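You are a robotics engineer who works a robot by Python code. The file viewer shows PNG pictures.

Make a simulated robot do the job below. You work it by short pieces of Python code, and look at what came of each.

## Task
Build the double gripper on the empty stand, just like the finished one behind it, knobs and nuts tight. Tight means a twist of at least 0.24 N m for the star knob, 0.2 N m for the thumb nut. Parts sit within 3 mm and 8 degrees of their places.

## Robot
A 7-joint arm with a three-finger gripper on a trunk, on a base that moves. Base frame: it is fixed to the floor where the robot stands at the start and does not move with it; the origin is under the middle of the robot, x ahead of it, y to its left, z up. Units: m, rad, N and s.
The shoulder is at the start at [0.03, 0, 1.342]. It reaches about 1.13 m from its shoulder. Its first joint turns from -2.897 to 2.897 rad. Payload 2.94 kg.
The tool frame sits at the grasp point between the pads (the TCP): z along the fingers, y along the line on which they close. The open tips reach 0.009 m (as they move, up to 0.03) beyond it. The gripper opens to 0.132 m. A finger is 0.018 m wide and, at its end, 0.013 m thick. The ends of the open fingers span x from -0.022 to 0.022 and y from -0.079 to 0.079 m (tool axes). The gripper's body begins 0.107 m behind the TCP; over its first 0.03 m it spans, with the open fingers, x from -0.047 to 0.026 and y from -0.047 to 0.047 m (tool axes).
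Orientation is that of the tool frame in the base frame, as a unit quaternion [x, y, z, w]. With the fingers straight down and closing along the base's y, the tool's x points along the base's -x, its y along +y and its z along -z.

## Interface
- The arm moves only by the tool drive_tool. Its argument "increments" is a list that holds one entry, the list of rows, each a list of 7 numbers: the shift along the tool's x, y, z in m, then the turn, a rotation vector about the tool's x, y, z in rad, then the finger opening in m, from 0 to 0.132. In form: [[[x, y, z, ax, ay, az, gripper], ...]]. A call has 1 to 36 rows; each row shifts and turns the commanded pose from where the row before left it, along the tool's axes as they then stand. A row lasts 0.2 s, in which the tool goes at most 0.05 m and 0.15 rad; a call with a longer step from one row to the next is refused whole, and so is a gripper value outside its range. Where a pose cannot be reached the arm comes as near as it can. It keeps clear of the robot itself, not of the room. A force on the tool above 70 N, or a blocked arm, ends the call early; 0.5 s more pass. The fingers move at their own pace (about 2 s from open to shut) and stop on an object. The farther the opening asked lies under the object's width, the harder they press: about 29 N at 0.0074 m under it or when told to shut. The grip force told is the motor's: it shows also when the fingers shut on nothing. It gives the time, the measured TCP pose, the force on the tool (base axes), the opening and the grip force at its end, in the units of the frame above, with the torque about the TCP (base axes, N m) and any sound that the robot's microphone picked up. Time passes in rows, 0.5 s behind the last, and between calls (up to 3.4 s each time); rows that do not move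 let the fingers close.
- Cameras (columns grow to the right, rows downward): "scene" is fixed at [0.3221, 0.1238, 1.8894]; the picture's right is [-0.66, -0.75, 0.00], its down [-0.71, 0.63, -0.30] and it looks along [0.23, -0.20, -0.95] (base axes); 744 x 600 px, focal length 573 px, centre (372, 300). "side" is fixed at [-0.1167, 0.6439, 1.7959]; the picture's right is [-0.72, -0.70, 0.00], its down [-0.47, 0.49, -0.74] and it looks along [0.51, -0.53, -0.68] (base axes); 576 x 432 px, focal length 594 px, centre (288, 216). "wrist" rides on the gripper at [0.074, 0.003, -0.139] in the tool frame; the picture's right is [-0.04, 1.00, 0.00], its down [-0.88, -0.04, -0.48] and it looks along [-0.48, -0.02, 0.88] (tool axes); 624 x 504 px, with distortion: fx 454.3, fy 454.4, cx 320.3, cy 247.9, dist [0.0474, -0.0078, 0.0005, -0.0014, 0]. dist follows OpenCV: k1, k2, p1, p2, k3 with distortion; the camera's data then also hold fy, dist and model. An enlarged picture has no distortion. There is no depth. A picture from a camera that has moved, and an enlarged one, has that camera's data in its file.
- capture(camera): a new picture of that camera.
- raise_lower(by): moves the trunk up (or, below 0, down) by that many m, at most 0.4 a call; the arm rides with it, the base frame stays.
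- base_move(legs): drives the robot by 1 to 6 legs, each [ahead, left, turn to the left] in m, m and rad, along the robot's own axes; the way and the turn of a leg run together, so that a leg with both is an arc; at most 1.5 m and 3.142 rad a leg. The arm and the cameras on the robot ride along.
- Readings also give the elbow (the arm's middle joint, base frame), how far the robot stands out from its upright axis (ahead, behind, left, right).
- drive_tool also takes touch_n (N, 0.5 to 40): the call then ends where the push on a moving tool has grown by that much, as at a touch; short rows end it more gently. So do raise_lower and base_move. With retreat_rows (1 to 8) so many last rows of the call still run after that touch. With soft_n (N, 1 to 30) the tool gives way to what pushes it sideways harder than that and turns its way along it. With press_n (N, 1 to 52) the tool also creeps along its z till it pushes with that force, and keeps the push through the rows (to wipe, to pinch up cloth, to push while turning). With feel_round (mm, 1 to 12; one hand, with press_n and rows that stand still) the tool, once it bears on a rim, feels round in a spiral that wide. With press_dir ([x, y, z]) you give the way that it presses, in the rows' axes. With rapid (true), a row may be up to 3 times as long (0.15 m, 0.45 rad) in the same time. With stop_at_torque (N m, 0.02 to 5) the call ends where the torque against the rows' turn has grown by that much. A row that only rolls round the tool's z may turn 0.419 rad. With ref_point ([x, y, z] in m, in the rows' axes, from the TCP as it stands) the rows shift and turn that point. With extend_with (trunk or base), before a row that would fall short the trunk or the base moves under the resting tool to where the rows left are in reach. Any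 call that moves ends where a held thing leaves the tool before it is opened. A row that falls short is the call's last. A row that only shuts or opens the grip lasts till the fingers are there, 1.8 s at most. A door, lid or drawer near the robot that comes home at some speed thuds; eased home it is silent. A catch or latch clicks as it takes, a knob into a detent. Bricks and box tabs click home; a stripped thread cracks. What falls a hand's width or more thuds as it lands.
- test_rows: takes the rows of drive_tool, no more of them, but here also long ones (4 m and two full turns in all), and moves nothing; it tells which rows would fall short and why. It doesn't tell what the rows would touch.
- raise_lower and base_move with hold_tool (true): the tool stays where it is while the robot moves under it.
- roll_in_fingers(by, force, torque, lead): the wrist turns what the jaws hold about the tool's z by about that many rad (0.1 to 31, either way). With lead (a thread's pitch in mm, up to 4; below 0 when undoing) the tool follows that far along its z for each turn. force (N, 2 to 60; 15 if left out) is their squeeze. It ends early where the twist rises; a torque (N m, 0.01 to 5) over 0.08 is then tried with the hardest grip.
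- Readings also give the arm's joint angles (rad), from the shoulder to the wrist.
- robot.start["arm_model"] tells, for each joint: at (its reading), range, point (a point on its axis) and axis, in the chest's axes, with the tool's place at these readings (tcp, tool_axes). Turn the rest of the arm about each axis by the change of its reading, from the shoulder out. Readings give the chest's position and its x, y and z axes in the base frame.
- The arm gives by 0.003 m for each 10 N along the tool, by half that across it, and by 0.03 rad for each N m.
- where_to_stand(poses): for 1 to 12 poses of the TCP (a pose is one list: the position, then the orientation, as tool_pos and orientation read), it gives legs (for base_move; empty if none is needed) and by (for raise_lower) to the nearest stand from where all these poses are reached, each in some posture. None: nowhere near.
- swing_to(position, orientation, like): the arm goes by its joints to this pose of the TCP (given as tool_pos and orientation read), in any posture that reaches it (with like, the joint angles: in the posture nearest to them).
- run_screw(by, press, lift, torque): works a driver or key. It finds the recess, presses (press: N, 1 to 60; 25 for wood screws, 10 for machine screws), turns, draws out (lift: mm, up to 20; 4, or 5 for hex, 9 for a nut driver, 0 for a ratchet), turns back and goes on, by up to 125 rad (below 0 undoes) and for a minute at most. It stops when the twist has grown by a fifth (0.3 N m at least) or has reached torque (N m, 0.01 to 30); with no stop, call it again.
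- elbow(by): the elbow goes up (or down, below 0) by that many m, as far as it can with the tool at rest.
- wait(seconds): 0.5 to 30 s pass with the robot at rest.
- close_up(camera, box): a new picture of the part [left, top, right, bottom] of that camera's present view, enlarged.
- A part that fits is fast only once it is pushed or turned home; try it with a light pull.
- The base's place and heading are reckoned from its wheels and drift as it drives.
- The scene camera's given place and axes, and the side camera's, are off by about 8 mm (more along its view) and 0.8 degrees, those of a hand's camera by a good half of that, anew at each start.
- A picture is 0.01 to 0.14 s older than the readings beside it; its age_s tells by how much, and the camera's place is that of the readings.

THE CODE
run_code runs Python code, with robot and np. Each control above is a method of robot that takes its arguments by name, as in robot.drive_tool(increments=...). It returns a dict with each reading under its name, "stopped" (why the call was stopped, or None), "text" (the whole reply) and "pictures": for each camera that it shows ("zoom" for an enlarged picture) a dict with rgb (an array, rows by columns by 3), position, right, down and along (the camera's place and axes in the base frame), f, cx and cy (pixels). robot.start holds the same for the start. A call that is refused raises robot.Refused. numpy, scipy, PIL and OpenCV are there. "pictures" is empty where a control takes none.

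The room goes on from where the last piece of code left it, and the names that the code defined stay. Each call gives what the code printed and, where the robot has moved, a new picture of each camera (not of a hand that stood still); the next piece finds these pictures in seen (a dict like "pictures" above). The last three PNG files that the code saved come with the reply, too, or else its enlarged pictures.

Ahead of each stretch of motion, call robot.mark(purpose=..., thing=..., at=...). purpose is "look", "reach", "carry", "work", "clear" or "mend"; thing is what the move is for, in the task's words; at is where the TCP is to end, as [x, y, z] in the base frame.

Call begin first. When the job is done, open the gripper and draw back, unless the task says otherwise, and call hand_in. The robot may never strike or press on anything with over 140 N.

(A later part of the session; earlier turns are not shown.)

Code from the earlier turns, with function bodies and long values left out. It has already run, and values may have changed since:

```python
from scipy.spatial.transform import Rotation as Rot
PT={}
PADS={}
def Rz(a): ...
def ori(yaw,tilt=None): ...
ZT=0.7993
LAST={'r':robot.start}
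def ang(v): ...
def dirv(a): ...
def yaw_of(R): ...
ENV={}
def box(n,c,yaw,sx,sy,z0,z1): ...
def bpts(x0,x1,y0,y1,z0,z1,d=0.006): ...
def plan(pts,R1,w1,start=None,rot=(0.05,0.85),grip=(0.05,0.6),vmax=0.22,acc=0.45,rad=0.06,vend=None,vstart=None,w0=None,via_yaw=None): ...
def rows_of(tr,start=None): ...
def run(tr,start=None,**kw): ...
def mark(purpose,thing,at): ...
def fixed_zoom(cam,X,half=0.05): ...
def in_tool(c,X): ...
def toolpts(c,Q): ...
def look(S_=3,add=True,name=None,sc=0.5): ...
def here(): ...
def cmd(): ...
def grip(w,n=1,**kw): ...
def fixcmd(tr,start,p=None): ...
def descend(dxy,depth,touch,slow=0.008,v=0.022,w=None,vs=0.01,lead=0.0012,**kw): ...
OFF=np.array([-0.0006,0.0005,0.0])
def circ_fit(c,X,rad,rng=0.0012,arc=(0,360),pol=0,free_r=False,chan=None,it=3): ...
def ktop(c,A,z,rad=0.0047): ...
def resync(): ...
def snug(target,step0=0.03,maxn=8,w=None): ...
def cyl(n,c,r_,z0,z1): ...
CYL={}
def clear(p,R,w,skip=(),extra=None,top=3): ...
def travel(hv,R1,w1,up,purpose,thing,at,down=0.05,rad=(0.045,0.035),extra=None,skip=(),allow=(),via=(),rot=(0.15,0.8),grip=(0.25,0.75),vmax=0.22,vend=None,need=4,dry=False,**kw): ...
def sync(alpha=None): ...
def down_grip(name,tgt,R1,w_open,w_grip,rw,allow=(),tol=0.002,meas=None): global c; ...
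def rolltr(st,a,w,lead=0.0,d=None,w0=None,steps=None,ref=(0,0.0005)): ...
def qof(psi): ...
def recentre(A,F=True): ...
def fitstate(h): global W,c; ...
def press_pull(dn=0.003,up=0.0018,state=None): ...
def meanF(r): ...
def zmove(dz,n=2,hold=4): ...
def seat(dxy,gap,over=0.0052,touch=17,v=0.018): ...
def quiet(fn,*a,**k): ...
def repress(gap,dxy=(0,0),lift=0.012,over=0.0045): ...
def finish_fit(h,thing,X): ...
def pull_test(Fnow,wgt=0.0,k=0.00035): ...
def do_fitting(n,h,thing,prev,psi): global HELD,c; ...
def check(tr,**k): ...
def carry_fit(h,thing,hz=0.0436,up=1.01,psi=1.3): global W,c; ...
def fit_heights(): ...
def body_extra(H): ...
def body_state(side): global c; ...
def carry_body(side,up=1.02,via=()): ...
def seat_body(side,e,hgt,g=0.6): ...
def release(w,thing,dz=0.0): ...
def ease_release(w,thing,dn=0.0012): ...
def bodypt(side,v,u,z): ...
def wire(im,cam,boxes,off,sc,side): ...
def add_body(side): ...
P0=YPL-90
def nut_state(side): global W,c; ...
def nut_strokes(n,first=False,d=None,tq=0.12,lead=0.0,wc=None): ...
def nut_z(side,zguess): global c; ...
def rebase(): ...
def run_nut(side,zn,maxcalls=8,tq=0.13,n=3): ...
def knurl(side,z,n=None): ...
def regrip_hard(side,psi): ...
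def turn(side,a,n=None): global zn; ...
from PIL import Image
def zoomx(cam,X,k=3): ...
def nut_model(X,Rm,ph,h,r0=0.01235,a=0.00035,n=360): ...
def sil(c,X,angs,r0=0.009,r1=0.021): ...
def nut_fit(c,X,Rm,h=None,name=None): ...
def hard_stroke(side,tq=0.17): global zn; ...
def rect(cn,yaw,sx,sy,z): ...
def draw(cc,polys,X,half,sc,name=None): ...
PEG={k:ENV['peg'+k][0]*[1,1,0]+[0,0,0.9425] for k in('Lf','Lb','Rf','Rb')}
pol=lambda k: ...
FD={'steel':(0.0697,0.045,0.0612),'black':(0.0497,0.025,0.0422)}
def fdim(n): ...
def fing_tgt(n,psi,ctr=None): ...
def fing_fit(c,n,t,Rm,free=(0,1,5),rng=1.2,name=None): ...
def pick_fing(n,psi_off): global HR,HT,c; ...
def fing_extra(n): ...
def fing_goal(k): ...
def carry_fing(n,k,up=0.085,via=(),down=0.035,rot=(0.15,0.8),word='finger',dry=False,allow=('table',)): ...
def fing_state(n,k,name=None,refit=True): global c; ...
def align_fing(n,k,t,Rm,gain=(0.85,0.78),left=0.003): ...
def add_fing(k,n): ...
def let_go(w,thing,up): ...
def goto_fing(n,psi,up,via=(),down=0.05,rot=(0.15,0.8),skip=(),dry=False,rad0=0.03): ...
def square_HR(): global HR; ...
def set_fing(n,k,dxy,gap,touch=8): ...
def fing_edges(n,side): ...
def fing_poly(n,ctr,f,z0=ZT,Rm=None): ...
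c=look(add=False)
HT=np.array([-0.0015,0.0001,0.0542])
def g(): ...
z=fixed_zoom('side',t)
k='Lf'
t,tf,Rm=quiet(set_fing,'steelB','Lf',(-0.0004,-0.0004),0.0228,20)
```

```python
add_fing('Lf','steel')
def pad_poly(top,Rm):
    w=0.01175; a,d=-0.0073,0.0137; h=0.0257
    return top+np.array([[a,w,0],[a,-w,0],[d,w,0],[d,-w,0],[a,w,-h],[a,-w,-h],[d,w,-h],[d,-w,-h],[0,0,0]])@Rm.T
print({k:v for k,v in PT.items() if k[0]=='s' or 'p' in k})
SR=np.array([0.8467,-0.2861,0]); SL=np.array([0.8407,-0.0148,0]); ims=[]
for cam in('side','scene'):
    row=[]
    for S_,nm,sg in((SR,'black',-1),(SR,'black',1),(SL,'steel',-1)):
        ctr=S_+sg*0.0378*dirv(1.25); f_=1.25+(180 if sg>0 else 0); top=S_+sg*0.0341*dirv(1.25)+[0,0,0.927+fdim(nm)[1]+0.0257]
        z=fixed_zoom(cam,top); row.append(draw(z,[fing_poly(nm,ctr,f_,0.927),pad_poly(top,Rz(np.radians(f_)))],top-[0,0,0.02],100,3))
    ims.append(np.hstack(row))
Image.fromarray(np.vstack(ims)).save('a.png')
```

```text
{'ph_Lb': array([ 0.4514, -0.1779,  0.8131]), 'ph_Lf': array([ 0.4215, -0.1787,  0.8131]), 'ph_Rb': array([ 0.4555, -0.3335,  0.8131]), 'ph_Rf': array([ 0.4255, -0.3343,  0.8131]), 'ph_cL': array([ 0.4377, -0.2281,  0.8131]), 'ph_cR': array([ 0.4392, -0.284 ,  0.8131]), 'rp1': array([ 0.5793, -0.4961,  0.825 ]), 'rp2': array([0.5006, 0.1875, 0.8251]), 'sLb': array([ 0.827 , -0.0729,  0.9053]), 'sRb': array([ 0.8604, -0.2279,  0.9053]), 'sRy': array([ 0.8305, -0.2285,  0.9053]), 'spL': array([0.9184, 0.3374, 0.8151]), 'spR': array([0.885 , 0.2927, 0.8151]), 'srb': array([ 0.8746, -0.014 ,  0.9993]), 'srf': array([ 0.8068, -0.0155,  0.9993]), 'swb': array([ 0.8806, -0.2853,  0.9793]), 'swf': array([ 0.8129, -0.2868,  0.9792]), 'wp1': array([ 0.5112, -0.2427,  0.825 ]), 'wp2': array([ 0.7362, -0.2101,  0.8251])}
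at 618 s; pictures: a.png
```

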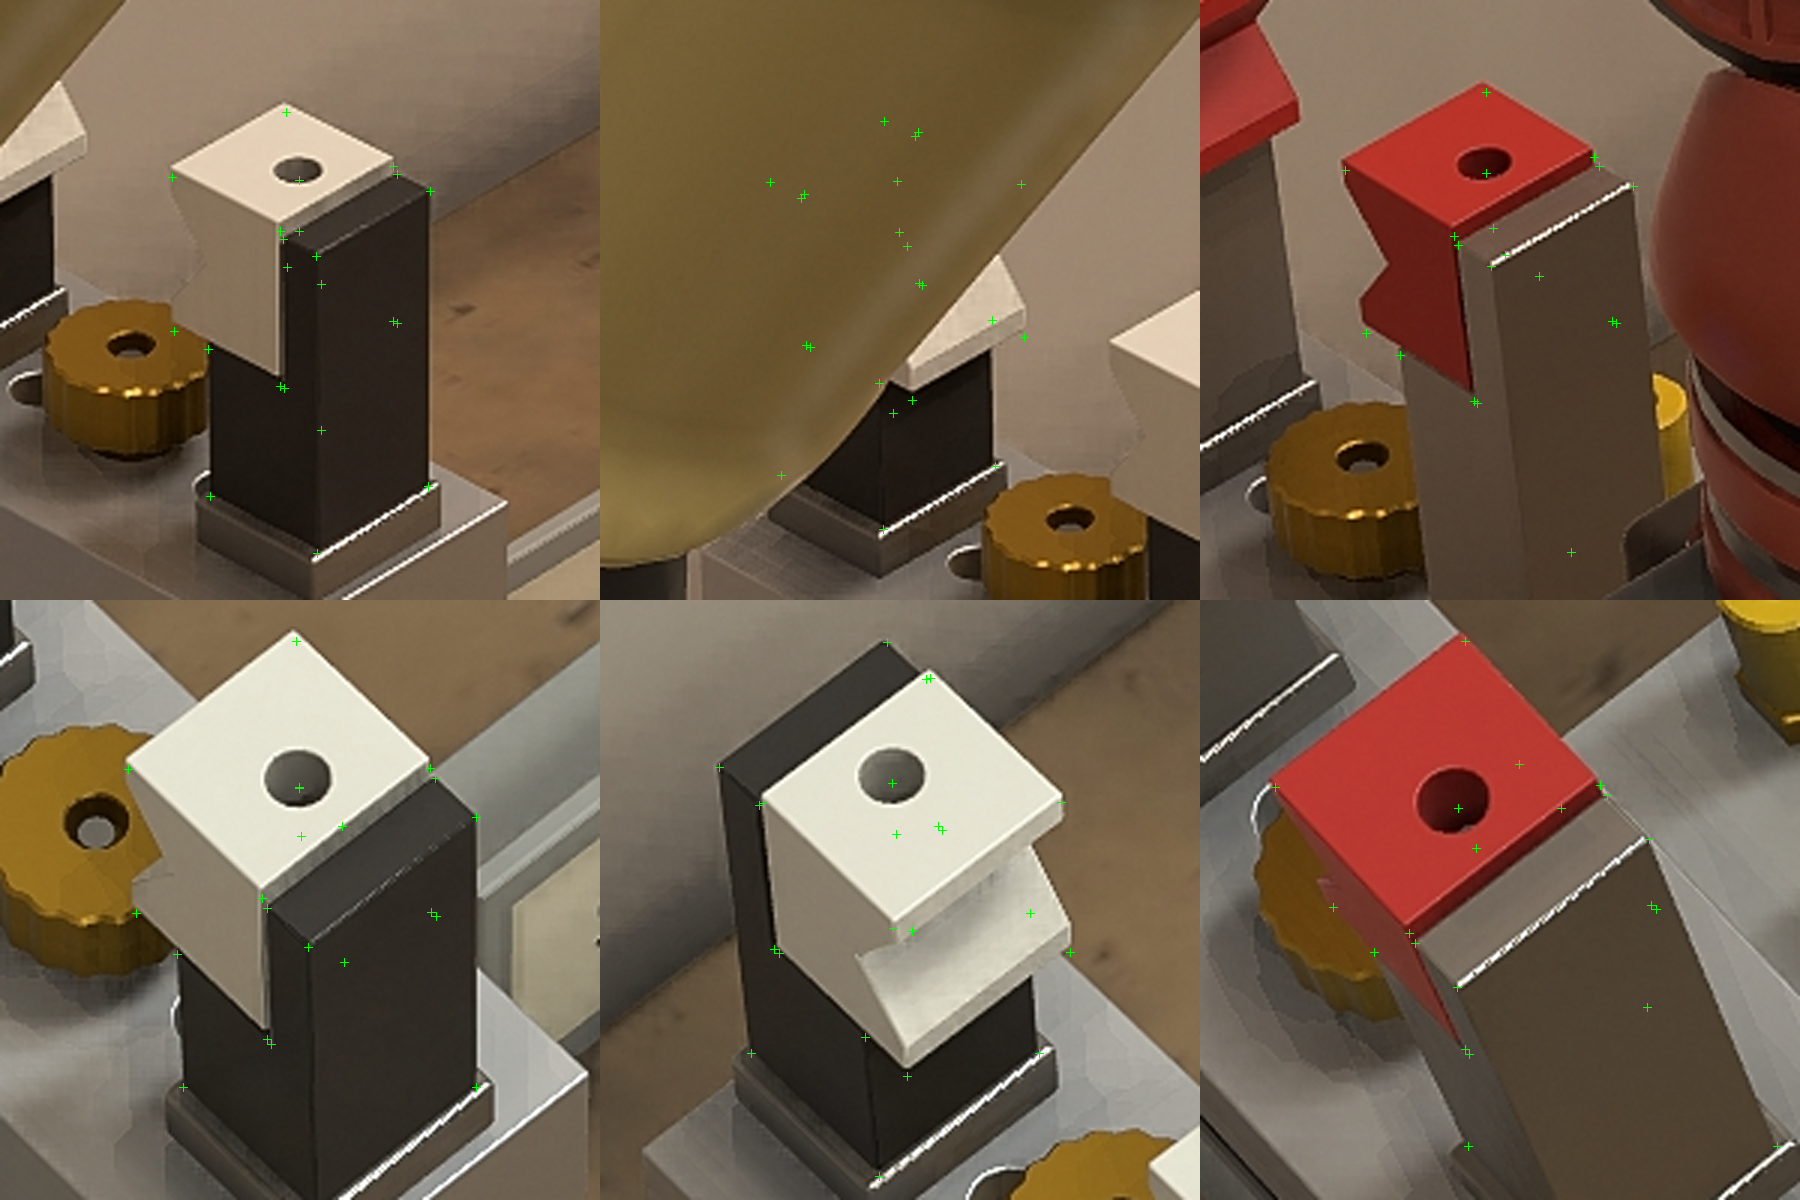

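```python
FD['steel']=(0.0697,0.046,0.0622); FD['black']=(0.0497,0.026,0.0422)
TH=28; PH=0.0257
def pad_grasp(top,Vdeg,cam_on_V,th=TH):
    v=dirv(Vdeg); psi=(Vdeg+(180 if cam_on_V else 0)+180)%360-180
    R=Rot.from_rotvec(np.radians(th)*np.cross([0,0,1],v)).as_matrix()@ori(psi)
    tipc=top+v*(0.0032-0.0005)-[0,0,0.0011+0.0107*np.tan(np.radians(th))]
    return tipc-R[:,2]*0.0312,R
def pin_nom(k): return PEG[k]*[1,1,0]+fing_goal(k)[:,0]*0.0037+[0,0,0.927+(0.0622 if k[0]=='L' else 0.0422)]
def pad_seat(k): return pin_nom(k)*[1,1,0]+[0,0,0.9993 if k[0]=='L' else 0.9793]
JOB=[('rp2','Lb'),('wp2','Rf'),('wp1','Rb'),('rp1','Lf')]
for n,k in JOB:
    V=np.degrees(PADS[n]); p1,R1=pad_grasp(PT[n],V,k[1]=='b'); p2,R2=pad_grasp(pad_seat(k),ang(fing_goal(k)[:,0]),k[1]=='b')
    print(n,k,'V %.1f'%V,p1,'yaw %.1f'%yaw_of(R1),clear(p1,R1,0.036,skip=(n,),top=3),'|',clear(p2,R2,0.024,top=3))
    for p_,R_ in((p1,R1),(p2,R2)):
        print('    ',robot.test_rows(increments=[rows_of([(p_+[0,0,0.05],R_,0.036),(p_,R_,0.036)],(cmd()[0],cmd()[1]))])['text'][:200])
```

```text
rp2 Lb V -168.5 [0.4836 0.184  0.8458] yaw 11.5 [(9.7, 'table'), (46.9, 'bodyL'), (59.5, 'plate')] | [(0.2, 'fingLb'), (26.9, 'fingLf'), (46.9, 'pegLb')]
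     every row is in reach
     every row is in reach
wp2 Rf V 65.7 [ 0.7433 -0.1943  0.8458] yaw 65.7 [(9.7, 'table'), (14.2, 's_fl'), (19.7, 's_stand')] | [(0.2, 'fingRf'), (26.9, 'fingRb'), (28.8, 'nutR')]
     every row is in reach
     every row is in reach
wp1 Rb V -134.5 [ 0.499  -0.2551  0.8458] yaw 45.5 [(9.7, 'table'), (61.7, 'bodyR'), (71.5, 'plate')] | [(0.2, 'fingRb'), (26.9, 'fingRf'), (28.8, 'nutR')]
     every row is in reach
     every row is in reach
rp1 Lf V -45.4 [ 0.5915 -0.5085  0.8458] yaw -45.4 [(6.7, 'rack'), (9.7, 'table'), (178.9, 'sign')] | [(0.2, 'fingLf'), (26.9, 'fingLb'), (47.2, 'pegLf')]
     every row is in reach
     every row is in reach
at 618 s; pictures: scene, wrist, side
```

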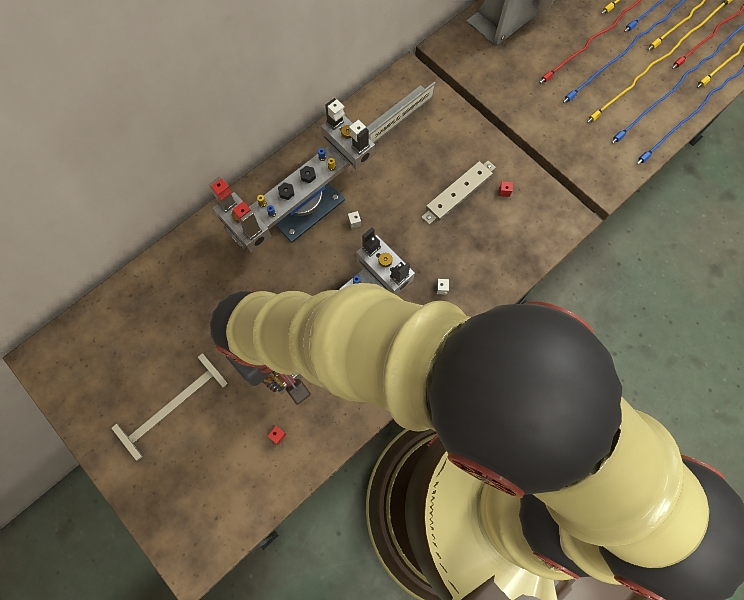

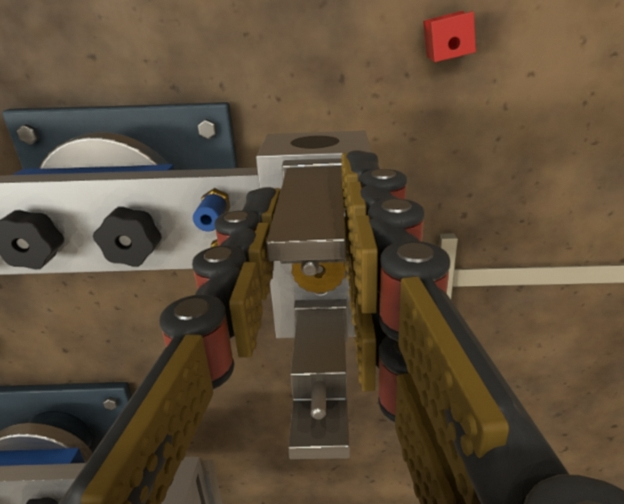

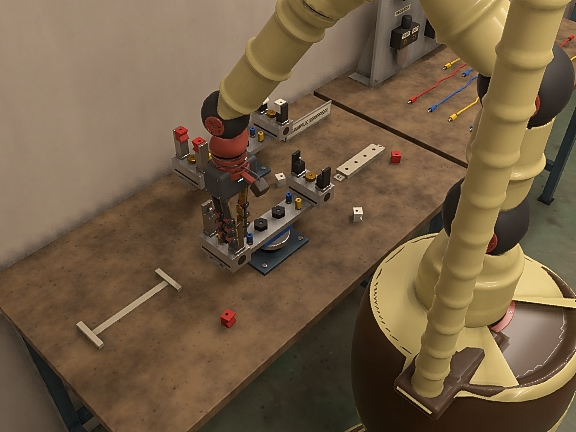

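```python
for k in PEG:
    nm='steel' if k[0]=='L' else 'black'; H,Hb,Hp=fdim(nm); v=fing_goal(k)[:,0]
    box('fing'+k,PEG[k],P0,0.0214,0.0236,0.927,0.927+Hb); box('wall'+k,PEG[k]-v*0.0075,P0,0.0064,0.0236,0.927+Hb,0.927+H); CYL['pin'+k]=(pin_nom(k),0.003,0.927+Hb,0.927+Hp)
PO=0.0032+0.0123; PZ=0.0122
def pad_tgt(top,Vdeg,onV):
    psi=(Vdeg+(180 if onV else 0)+180)%360-180
    return top+dirv(Vdeg)*PO+[0,0,PZ],ori(psi)
for n,k in JOB:
    V=np.degrees(PADS[n]); p1,R1=pad_tgt(PT[n],V,k[1]=='b'); p2,R2=pad_tgt(pad_seat(k),ang(fing_goal(k)[:,0]),k[1]=='b')
    print(n,k,p1,'yaw %.1f'%yaw_of(R1),clear(p1,R1,0.036,skip=(n,),top=3),'|',clear(p2,R2,0.024,top=3))
def goto_pad(n,k,up,via=(),down=0.05,rot=(0.15,0.8),rad0=0.025,need=4,w0=0.036):
    tg,R1=pad_tgt(PT[n],np.degrees(PADS[n]),k[1]=='b'); hv=tg+[0,0,0.030]-OFF; st=cmd()
    tr=plan([np.array([st[0][0],st[0][1],up])]+[np.array(v) for v in via]+[hv+[0,0,down],hv],R1,0.040,start=st,rad=[rad0]+[0.08]*len(via)+[0.04],rot=rot,grip=(0.1,0.5),w0=w0)
    check(tr,need=need); mark('reach',PN[n[0]],tg); return run(tr,start=st)
PN={'r':'red pad','w':'white pad'}
quiet(let_go,0.036,'steel finger',0.0012)
c=look(add=False); sync(); c_fingL=c
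r=goto_pad('rp2','Lb',1.056,via=[(0.487,0.175,1.05)],down=0.08,rot=(0.2,0.7))
c=look(add=False); n='rp2'
draw(c,[pad_poly(PT[n],Rz(PADS[n]))],PT[n]-[0,0,0.008],130,3.6,'a');
```

```text
rp2 Lb [0.4854 0.1844 0.8373] yaw 11.5 [(8.0, 'table'), (31.1, 'fingLf'), (31.1, 'wallLf')] | [(1.5, 'wallLb'), (9.1, 'fingLb'), (9.2, 'pinLb')]
wp2 Rf [ 0.7425 -0.196   0.8373] yaw 65.7 [(8.0, 'table'), (14.3, 's_stand'), (17.4, 's_fl')] | [(1.5, 'wallRf'), (9.1, 'fingRf'), (9.2, 'pinRf')]
wp1 Rb [ 0.5003 -0.2537  0.8372] yaw 45.5 [(8.0, 'table'), (40.1, 'fingRf'), (40.1, 'wallRf')] | [(1.5, 'wallRb'), (9.1, 'fingRb'), (9.2, 'pinRb')]
rp1 Lf [ 0.5902 -0.5072  0.8372] yaw -45.4 [(-1.2, 'rack'), (8.0, 'table'), (207.0, 'sign')] | [(1.5, 'wallLf'), (9.1, 'fingLf'), (9.2, 'pinLf')]
t 619.0 F [-0.4, 0.1, 0.2] T [-0.01, -0.01, -0.01] w 0.0364 gf 0.0 stop None
locate n 105 rms px 0.37 dt mm [ 0.12 -0.3  -0.44] drot mrad [-1.7 -0.4  1.5] sig [0.03 0.04 0.03 0.09 0.1  0.04]
   cam tcp [0.5501 0.1085 0.9804] yaw 1.37 z [-0.0018  0.0035 -1.    ] read-cam mm [ 0.9 -0.9 -0.7]
   sync [1.5 1.3 0.5] [3.5 2.4 0.9]
rows 11 clear [(5.3, 'wallLf', 2), (6.2, 'fingLf', 0), (14.4, 'rp2', 10), (14.9, 'pinLf', 0), (34.1, 'bodyL', 7)]
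t 621.7 p [0.4855 0.1863 0.8639] yaw 11.25 zaxis [ 0.0002 -0.002  -1.    ] F [-0.1, -0.1, -0.5] T [0.01, 0.02, 0.0] w 0.0396 gf 0.1 stop None
    ["joints allow a turn about the tool's z of: [2.618, -3.316]"]
   map p [0.4842 0.1832 0.8656] yaw 11.24 err mm [-1.8 -0.7 -1.7] rot err mrad [-1.6 -0.3 -5.1] q [-0.571, 0.14, 0.805, 1.848, -0.003, 0.346, 0.375] chest z 1.1901
locate n 37 rms px 0.52 dt mm [ 0.67  0.96 -0.99] drot mrad [1.  0.1 0.2] sig [0.06 0.13 0.07 0.4  0.32 0.22]
   cam tcp [0.4852 0.1831 0.8665] yaw 11.23 z [-0.0003 -0.0018 -1.    ] read-cam mm [-1.   0.1 -1. ]
at 622 s; pictures: scene, wrist, side, none.png, a.png
```

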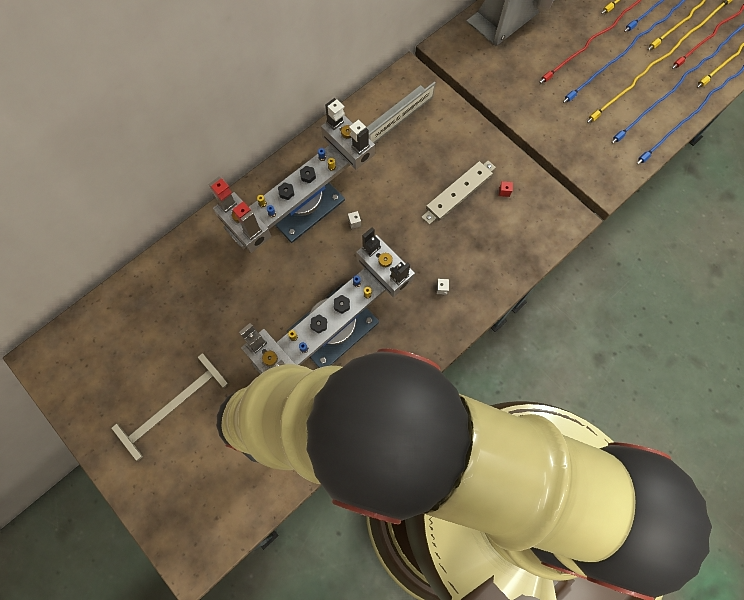

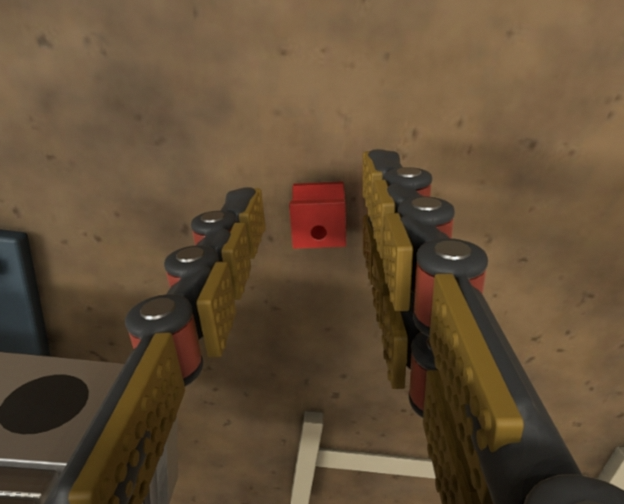

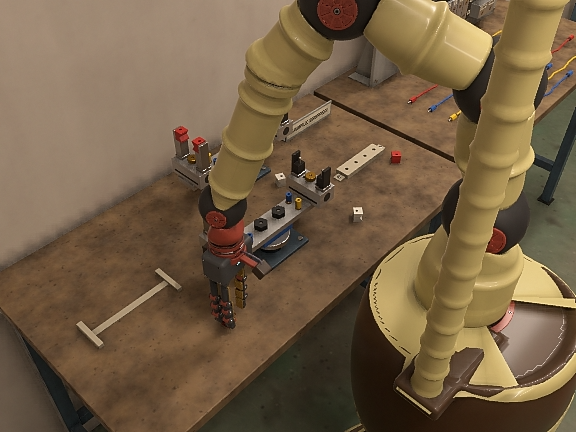

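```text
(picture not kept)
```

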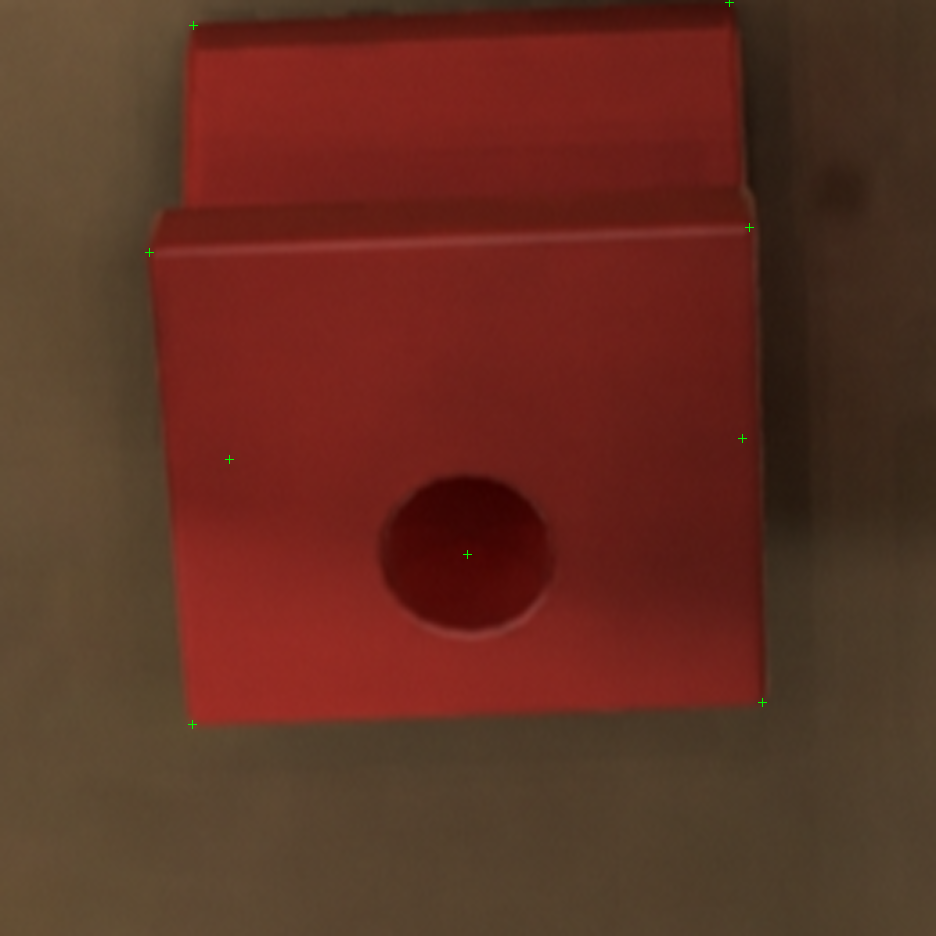

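```python
def hole(c,X):
    Y,rd,ok=circ_fit(c,X,0.0035,rng=0.0012,free_r=True); return Y,rd,ok
def pick_pad(n,k,wg=0.0185,tgt=None):
    global c,HT,HR
    X,rd,ok=hole(c,PT[n]); print('   seen hole',((X-PT[n])*1000).round(2),'r %.2f ok %.2f'%(rd*1000,ok)); V=np.degrees(PADS[n])
    tg,R1=(tgt or pad_tgt)(X,V,k[1]=='b'); sync(); st=cmd(); t2=tg-OFF; h=st[0][2]-t2[2]
    tr=plan([t2+[0,0,h*0.65],t2],R1,0.035,start=st,vmax=0.06,acc=0.25,grip=(0,0.4),rot=(0,0.35),rad=h*0.15); check([(p+OFF,R,w) for p,R,w in tr],test=False,need=2)
    run(tr,start=st); c=look(add=False); X2,rd,ok=hole(c,X); e=in_tool(c,X2); want=(X-tg)@R1; print('   seen in tool',e,'want',want,'moved',((X2-X)*1000).round(2))
    dx=e[0]-want[0]; assert abs(dx)<0.003 and abs(e[1])<0.003
    st=cmd(); p=st[0]
    if abs(dx)>0.0007: p=p+st[1][:,0]*dx*0.7; run([(p,st[1],0.030),(p,st[1],wg)],start=st)
    else: grip(wg)
    c=look(add=False); p,R=here(); X3,rd,ok=hole(c,X2+R[:,1]*(0.0002-in_tool(c,X2)[1])); HT=in_tool(c,X3); HR=R.T@Rz(np.radians(yaw_of(R)+(180 if k[1]=='b' else 0)))
    print('   seen held',HT,'r %.2f ok %.2f'%(rd*1000,ok)); draw(c,[pad_poly(X3,R@HR)],X3-[0,0,0.008],200,2.4,'a')
quiet(pick_pad,'rp2','Lb')
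```

```text
seen hole [ 0.02 -0.05  0.  ] r 3.48 ok 0.90
rows 4 clear [(5.6, 'rp2', 1), (8.0, 'table', 3), (30.8, 'fingLf', 0), (30.8, 'wallLf', 0)]
t 622.7 F [-0.7, 0.0, 0.4] T [0.02, -0.02, 0.0] w 0.0344 gf 0.1 stop None
   seen in tool [-0.0155  0.0003  0.0134] want [-0.0155 -0.      0.0122] moved [0.06 0.07 0.  ]
t 624.3 F [-0.6, -0.3, 2.0] T [0.01, -0.03, 0.0] w 0.0238 gf 17.0 stop None
   seen held [-0.0159 -0.0002  0.0128] r 3.49 ok 0.97
at 624 s; pictures: scene, wrist, side, none.png, a.png
```

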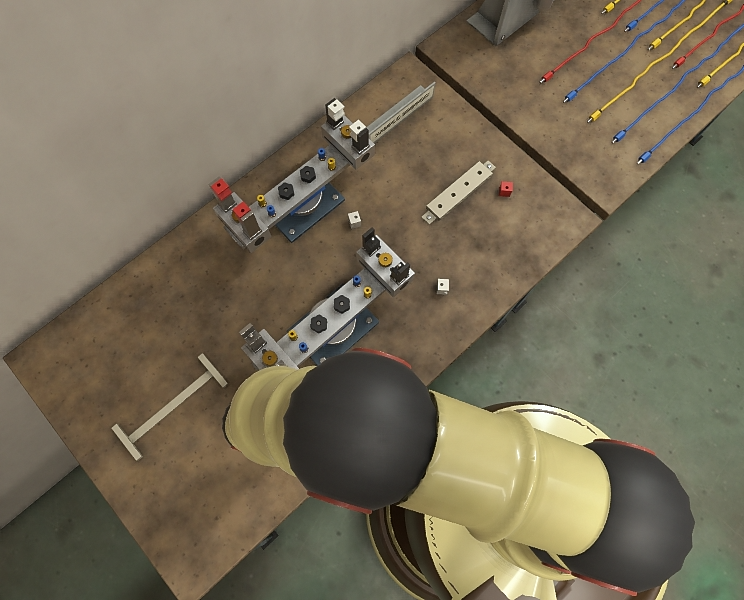

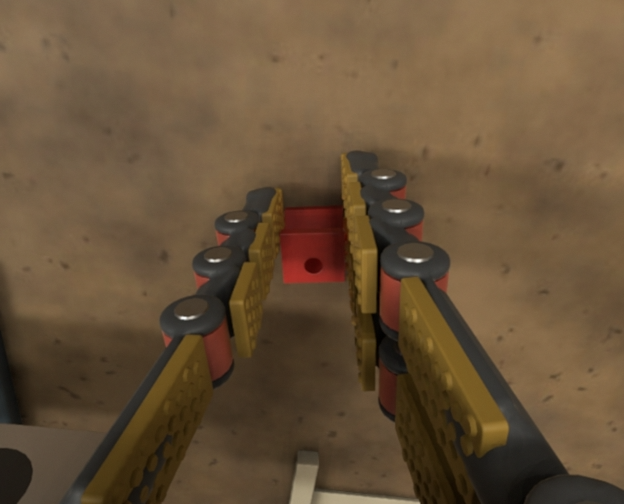

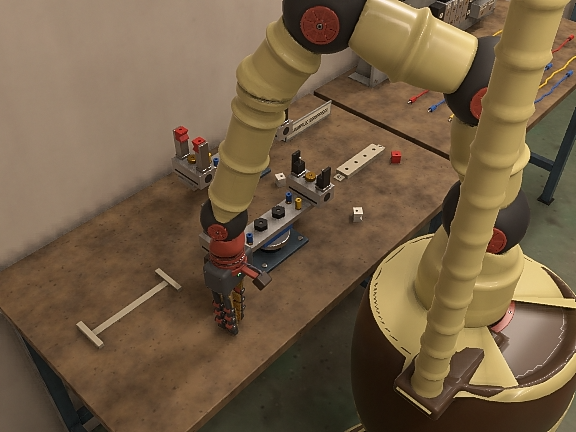

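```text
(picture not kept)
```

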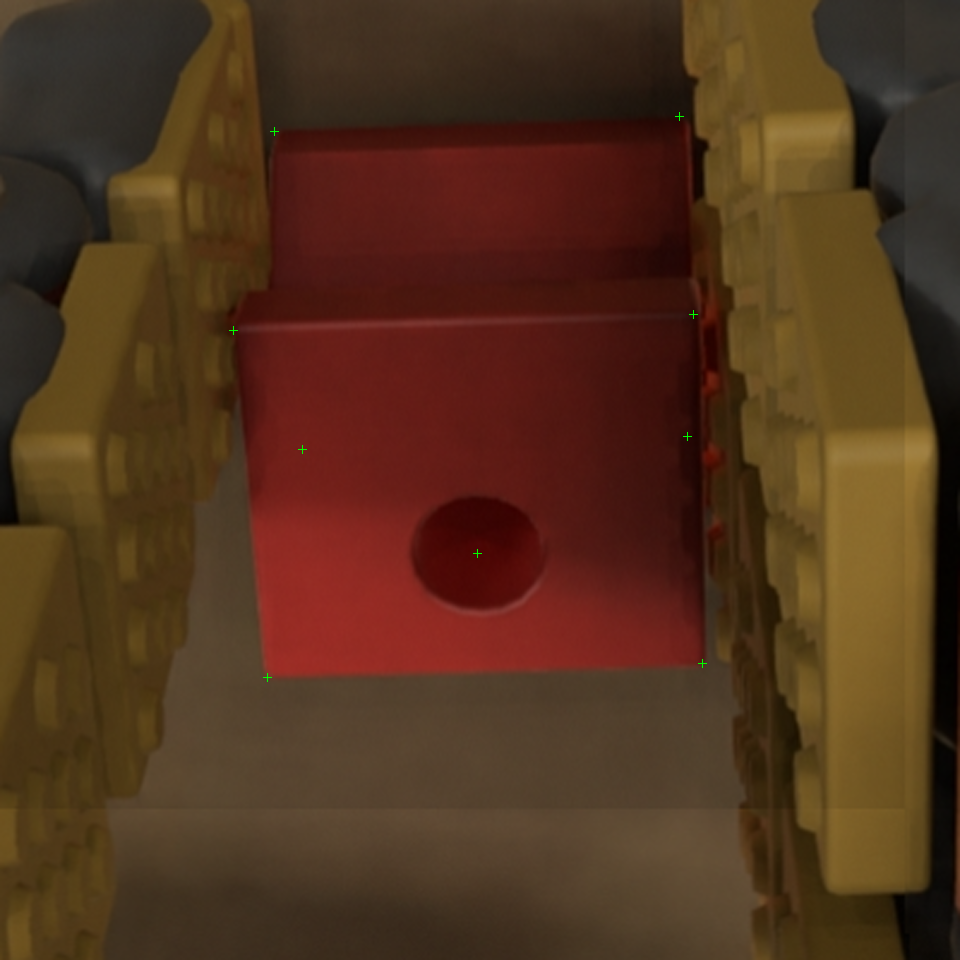

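```python
FP={}
def fing_meas(cc,k,name=None):
    nm='steel' if k[0]=='L' else 'black'; t0=np.array([*PEG[k][:2],0.927]); R_=fing_goal(k)
    Xp,rd,ok=circ_fit(cc,pin_nom(k),0.0021,rng=0.0008,free_r=True); print('   seen pin',k,((Xp-pin_nom(k))*1000).round(2),'r %.2f ok %.2f'%(rd*1000,ok))
    if name: draw(cc,[fing_poly(nm,t0+(Xp-pin_nom(k)),0,0.927,R_)],pin_nom(k)-[0,0,0.005],170,2.8,name)
    return Xp
FP['Lb']=fing_meas(c_fingL,'Lb','c'); FP['Lf']=fing_meas(c_fingL,'Lf')
def pad_extra(): return bpts(-.0073,.0137,-.01175,.01175,-PH,0,0.005)@HR.T+HT
def wall_top(k): return 0.927+(0.0697 if k[0]=='L' else 0.0497)
def carry_pad(n,k,up,via=(),down=0.025,rot=(0.15,0.8),allow=('table',),need=4.5,**kw):
    ENV.pop(n,None); Rg=fing_goal(k); R1=Rg@HR.T; top=np.array([*FP[k][:2],wall_top(k)+0.006+PH])+Rg[:,0]*0.0004; hv=top-R1@HT-OFF; st=cmd()
    tr=plan([st[0]+[0,0,up]]+[np.array(v) for v in via]+[hv+[0,0,down],hv],R1,LAST['wcmd'],start=st,rad=[0.05]+[0.08]*len(via)+[0.025],rot=rot,vend=(0.015,0.06),**kw)
    check(tr,extra=pad_extra(),allow=allow,need=need); mark('carry',PN[n[0]],hv-[0,0,0.029]); return run(tr,start=st)
def pad_state(k,name=None):
    global c
    c=look(add=False); p,R=here(); t=toolpts(c,HT); Rm=R@HR; X,rd,ok=hole(c,t); b=t-Rm[:,2]*PH
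    rv=np.degrees(Rot.from_matrix(Rm@fing_goal(k).T).as_rotvec())
    print('   seen bottom vs pin',((b-FP[k])[:2]*1000).round(2),'top vs sample %.2f'%((t[2]-pad_seat(k)[2])*1000),'rot',rv.round(2),'| image shift',((X-t)[:2]*1000).round(2),'r %.2f'%(rd*1000))
    if name: draw(c,[pad_poly(t,Rm),[FP[k]]],t-[0,0,0.02],220,2.2,name)
    return t,b,Rm
def g():
    carry_pad('rp2','Lb',0.205,via=[(0.56,0.165,1.06)]); return pad_state('Lb','a')
t,b,Rm=quiet(g)
z=fixed_zoom('side',t); draw(z,[pad_poly(t,Rm),fing_poly('steel',PEG['Lb']+FP['Lb']-pin_nom('Lb'),0,0.927,fing_goal('Lb'))],t-[0,0,0.025],120,4,'b');
```

```text
seen pin Lb [-0.23 -0.08  0.  ] r 1.92 ok 0.88
   seen pin Lf [0.4 0.1 0. ] r 2.00 ok 0.79
rows 12 clear [(6.0, 'wallLb', 11), (7.9, 'table', 0), (13.5, 'pinLb', 11), (29.7, 'fingLb', 11), (30.2, 'wallLf', 2)]
t 627.1 F [0.0, -0.5, -1.2] T [-0.01, -0.03, 0.01] w 0.0238 gf 17.2 stop None
   seen bottom vs pin [-0.72 -0.23] top vs sample 29.55 rot [-0.14  0.   -0.01] | image shift [0.02 0.01] r 3.48
at 627 s; pictures: scene, wrist, side, none.png, a.png, b.png
```

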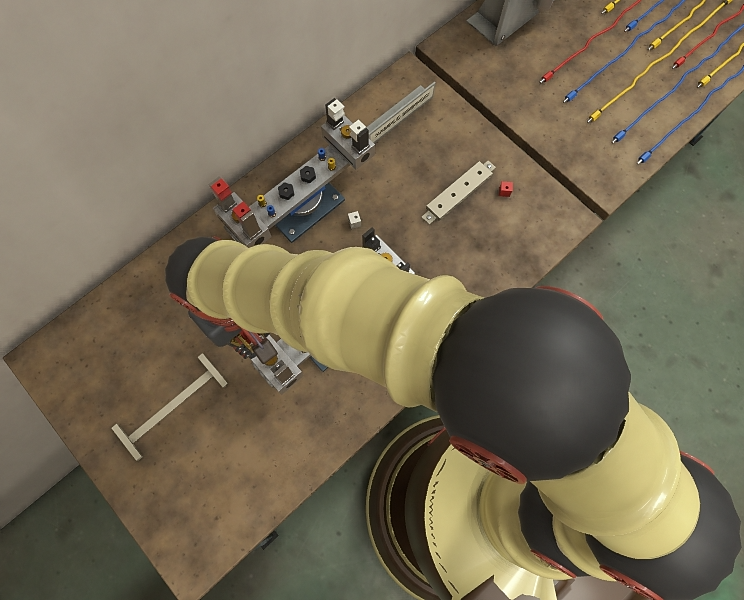

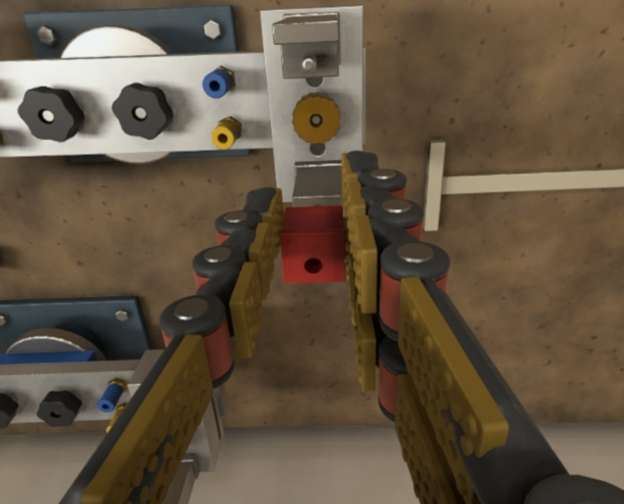

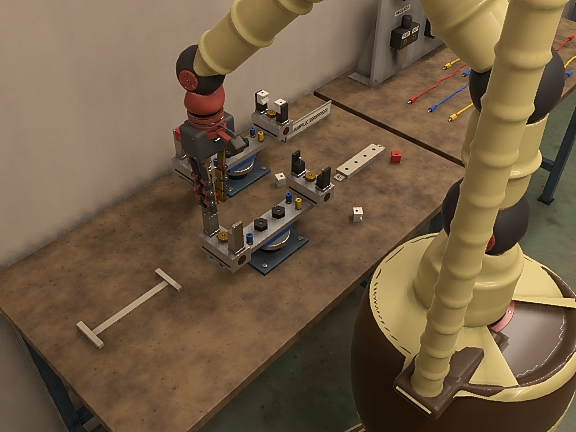

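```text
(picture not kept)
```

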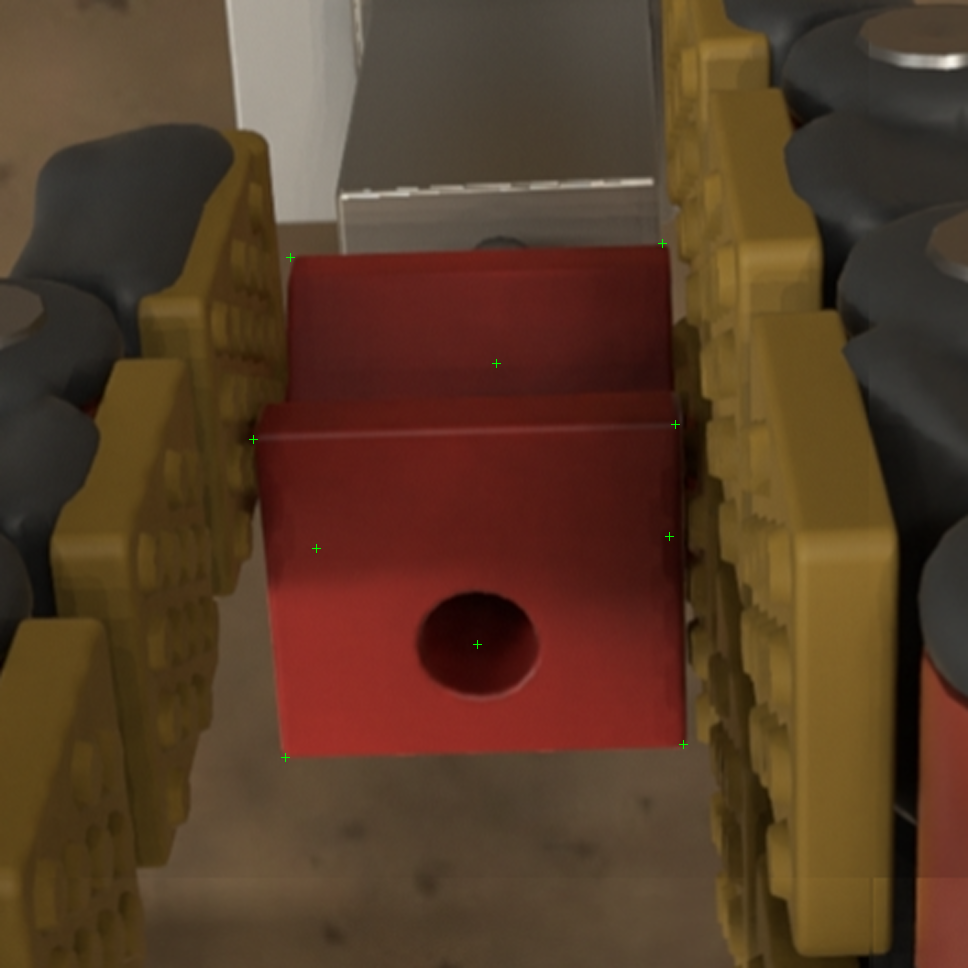

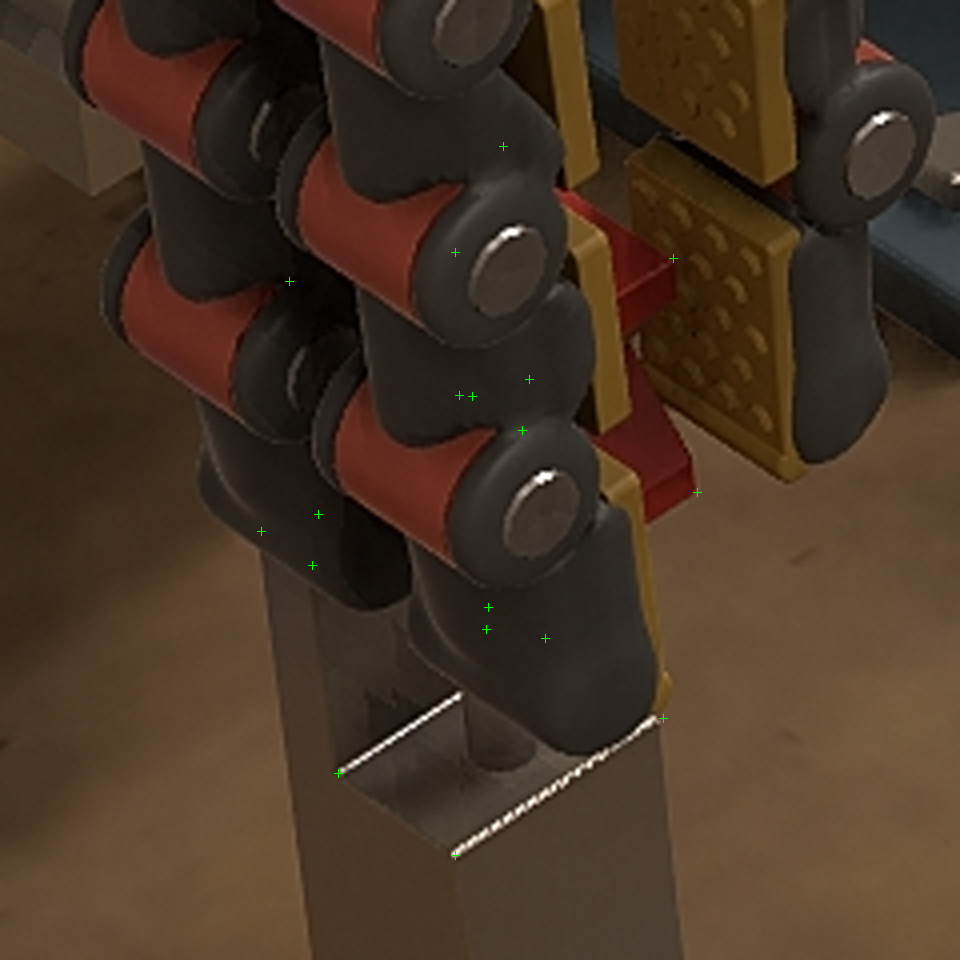

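```python
def set_pad(k,dxy,gap,touch=8,over=0.002):
    r=descend(dxy,gap+over,touch,slow=0.005,v=0.022,lead=0.002)
    if r['stopped']: fixcmd(*LAST['tr'])
    return pad_state(k)
t,b,Rm=quiet(set_pad,'Lb',(0.0003,0.0001),0.02955,9); print(LAST['r']['stopped'])
```

```text
t 629.3 F [0.8, -0.6, 4.0] T [-0.09, -0.06, 0.0] w 0.0238 gf 17.1 stop None
   seen bottom vs pin [0.16 0.28] top vs sample -0.78 rot [-0.11  0.   -0.02] | image shift [0.02 0.01] r 3.48
None
at 629 s; pictures: scene, wrist, side, none.png
```

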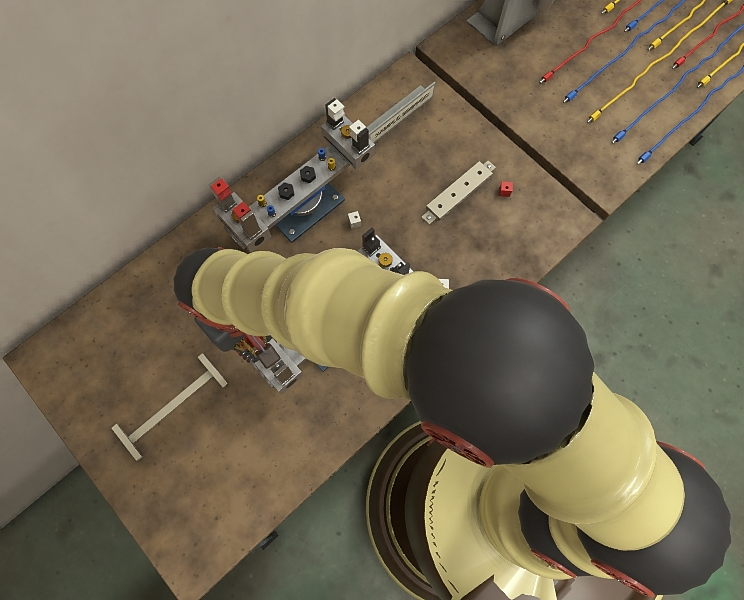

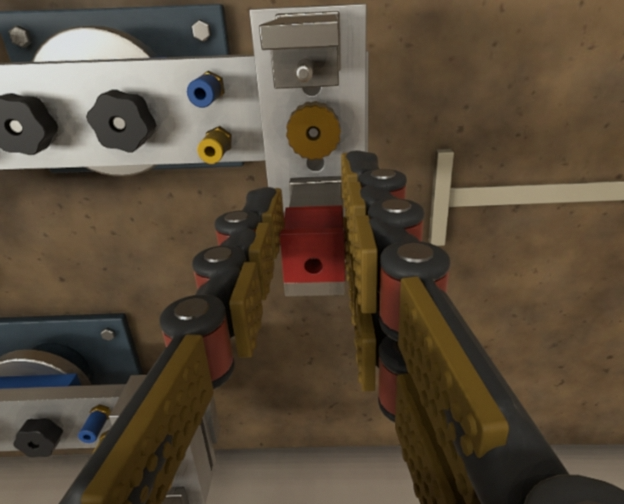

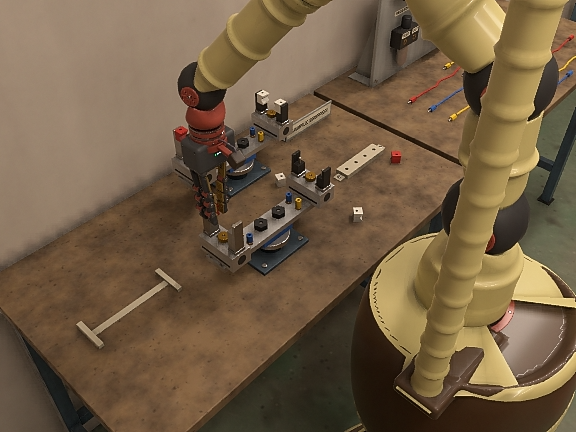

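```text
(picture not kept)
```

```python
mark('work','red pad',cmd()[0]-[0,0,0.001])
r=zmove(-0.003,n=2,hold=3); print(meanF(r)); t,b,Rm=quiet(pad_state,'Lb','a')
z=fixed_zoom('side',t); draw(z,[pad_poly(t,Rm)],t-[0,0,0.025],120,4,'b');
```

```text
t 630.4 p [0.6087 0.1118 1.0092] yaw 1.15 zaxis [ 0.008  -0.0019 -1.    ] F [-3.0, -0.9, 10.2] T [-0.1, -0.07, -0.02] w 0.0238 gf 17.5 stop None
    ['mean force: [-2.79, -0.28, 11.34]', "joints allow a turn about the tool's z of: [2.618, -3.142]"]
   map p [0.6072 0.1087 1.0107] yaw 1.14 err mm [ 0.5 -0.1  4.1] rot err mrad [-1.7 -6.3 -3.1] q [-0.314, 0.084, 0.59, 1.742, -0.005, 0.716, 0.293] chest z 1.189
[-2.79 -0.28 11.34]
   seen bottom vs pin [0.27 0.28] top vs sample -0.78 rot [-0.12 -0.26 -0.01] | image shift [0.02 0.02] r 3.48
at 630 s; pictures: scene, wrist, side, none.png, a.png, b.png
```

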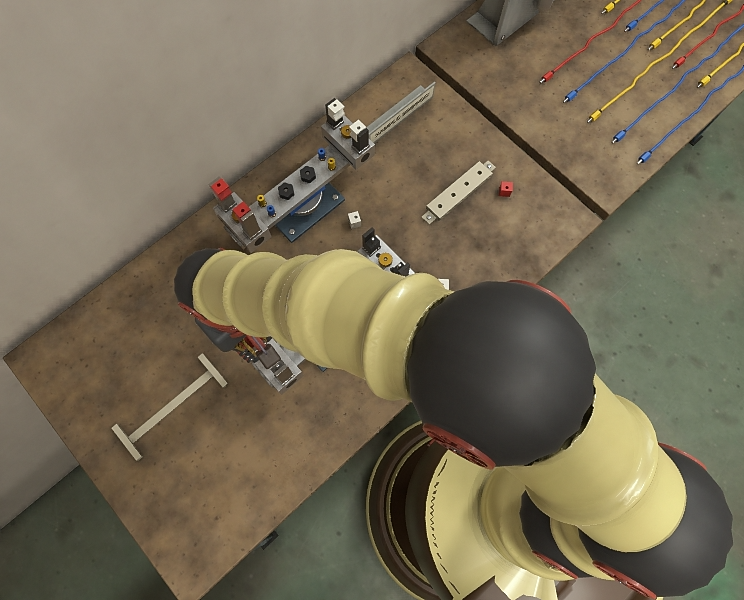

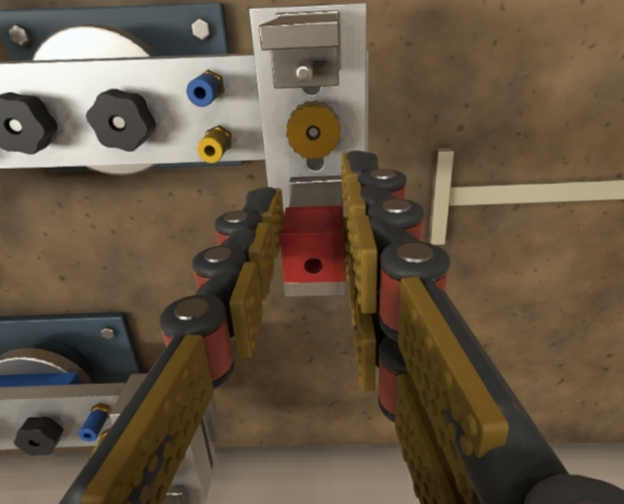

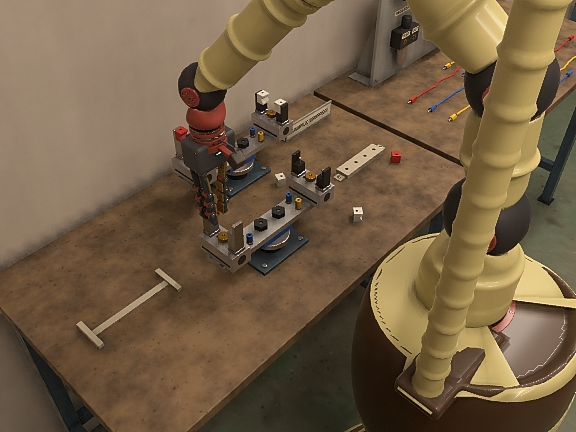

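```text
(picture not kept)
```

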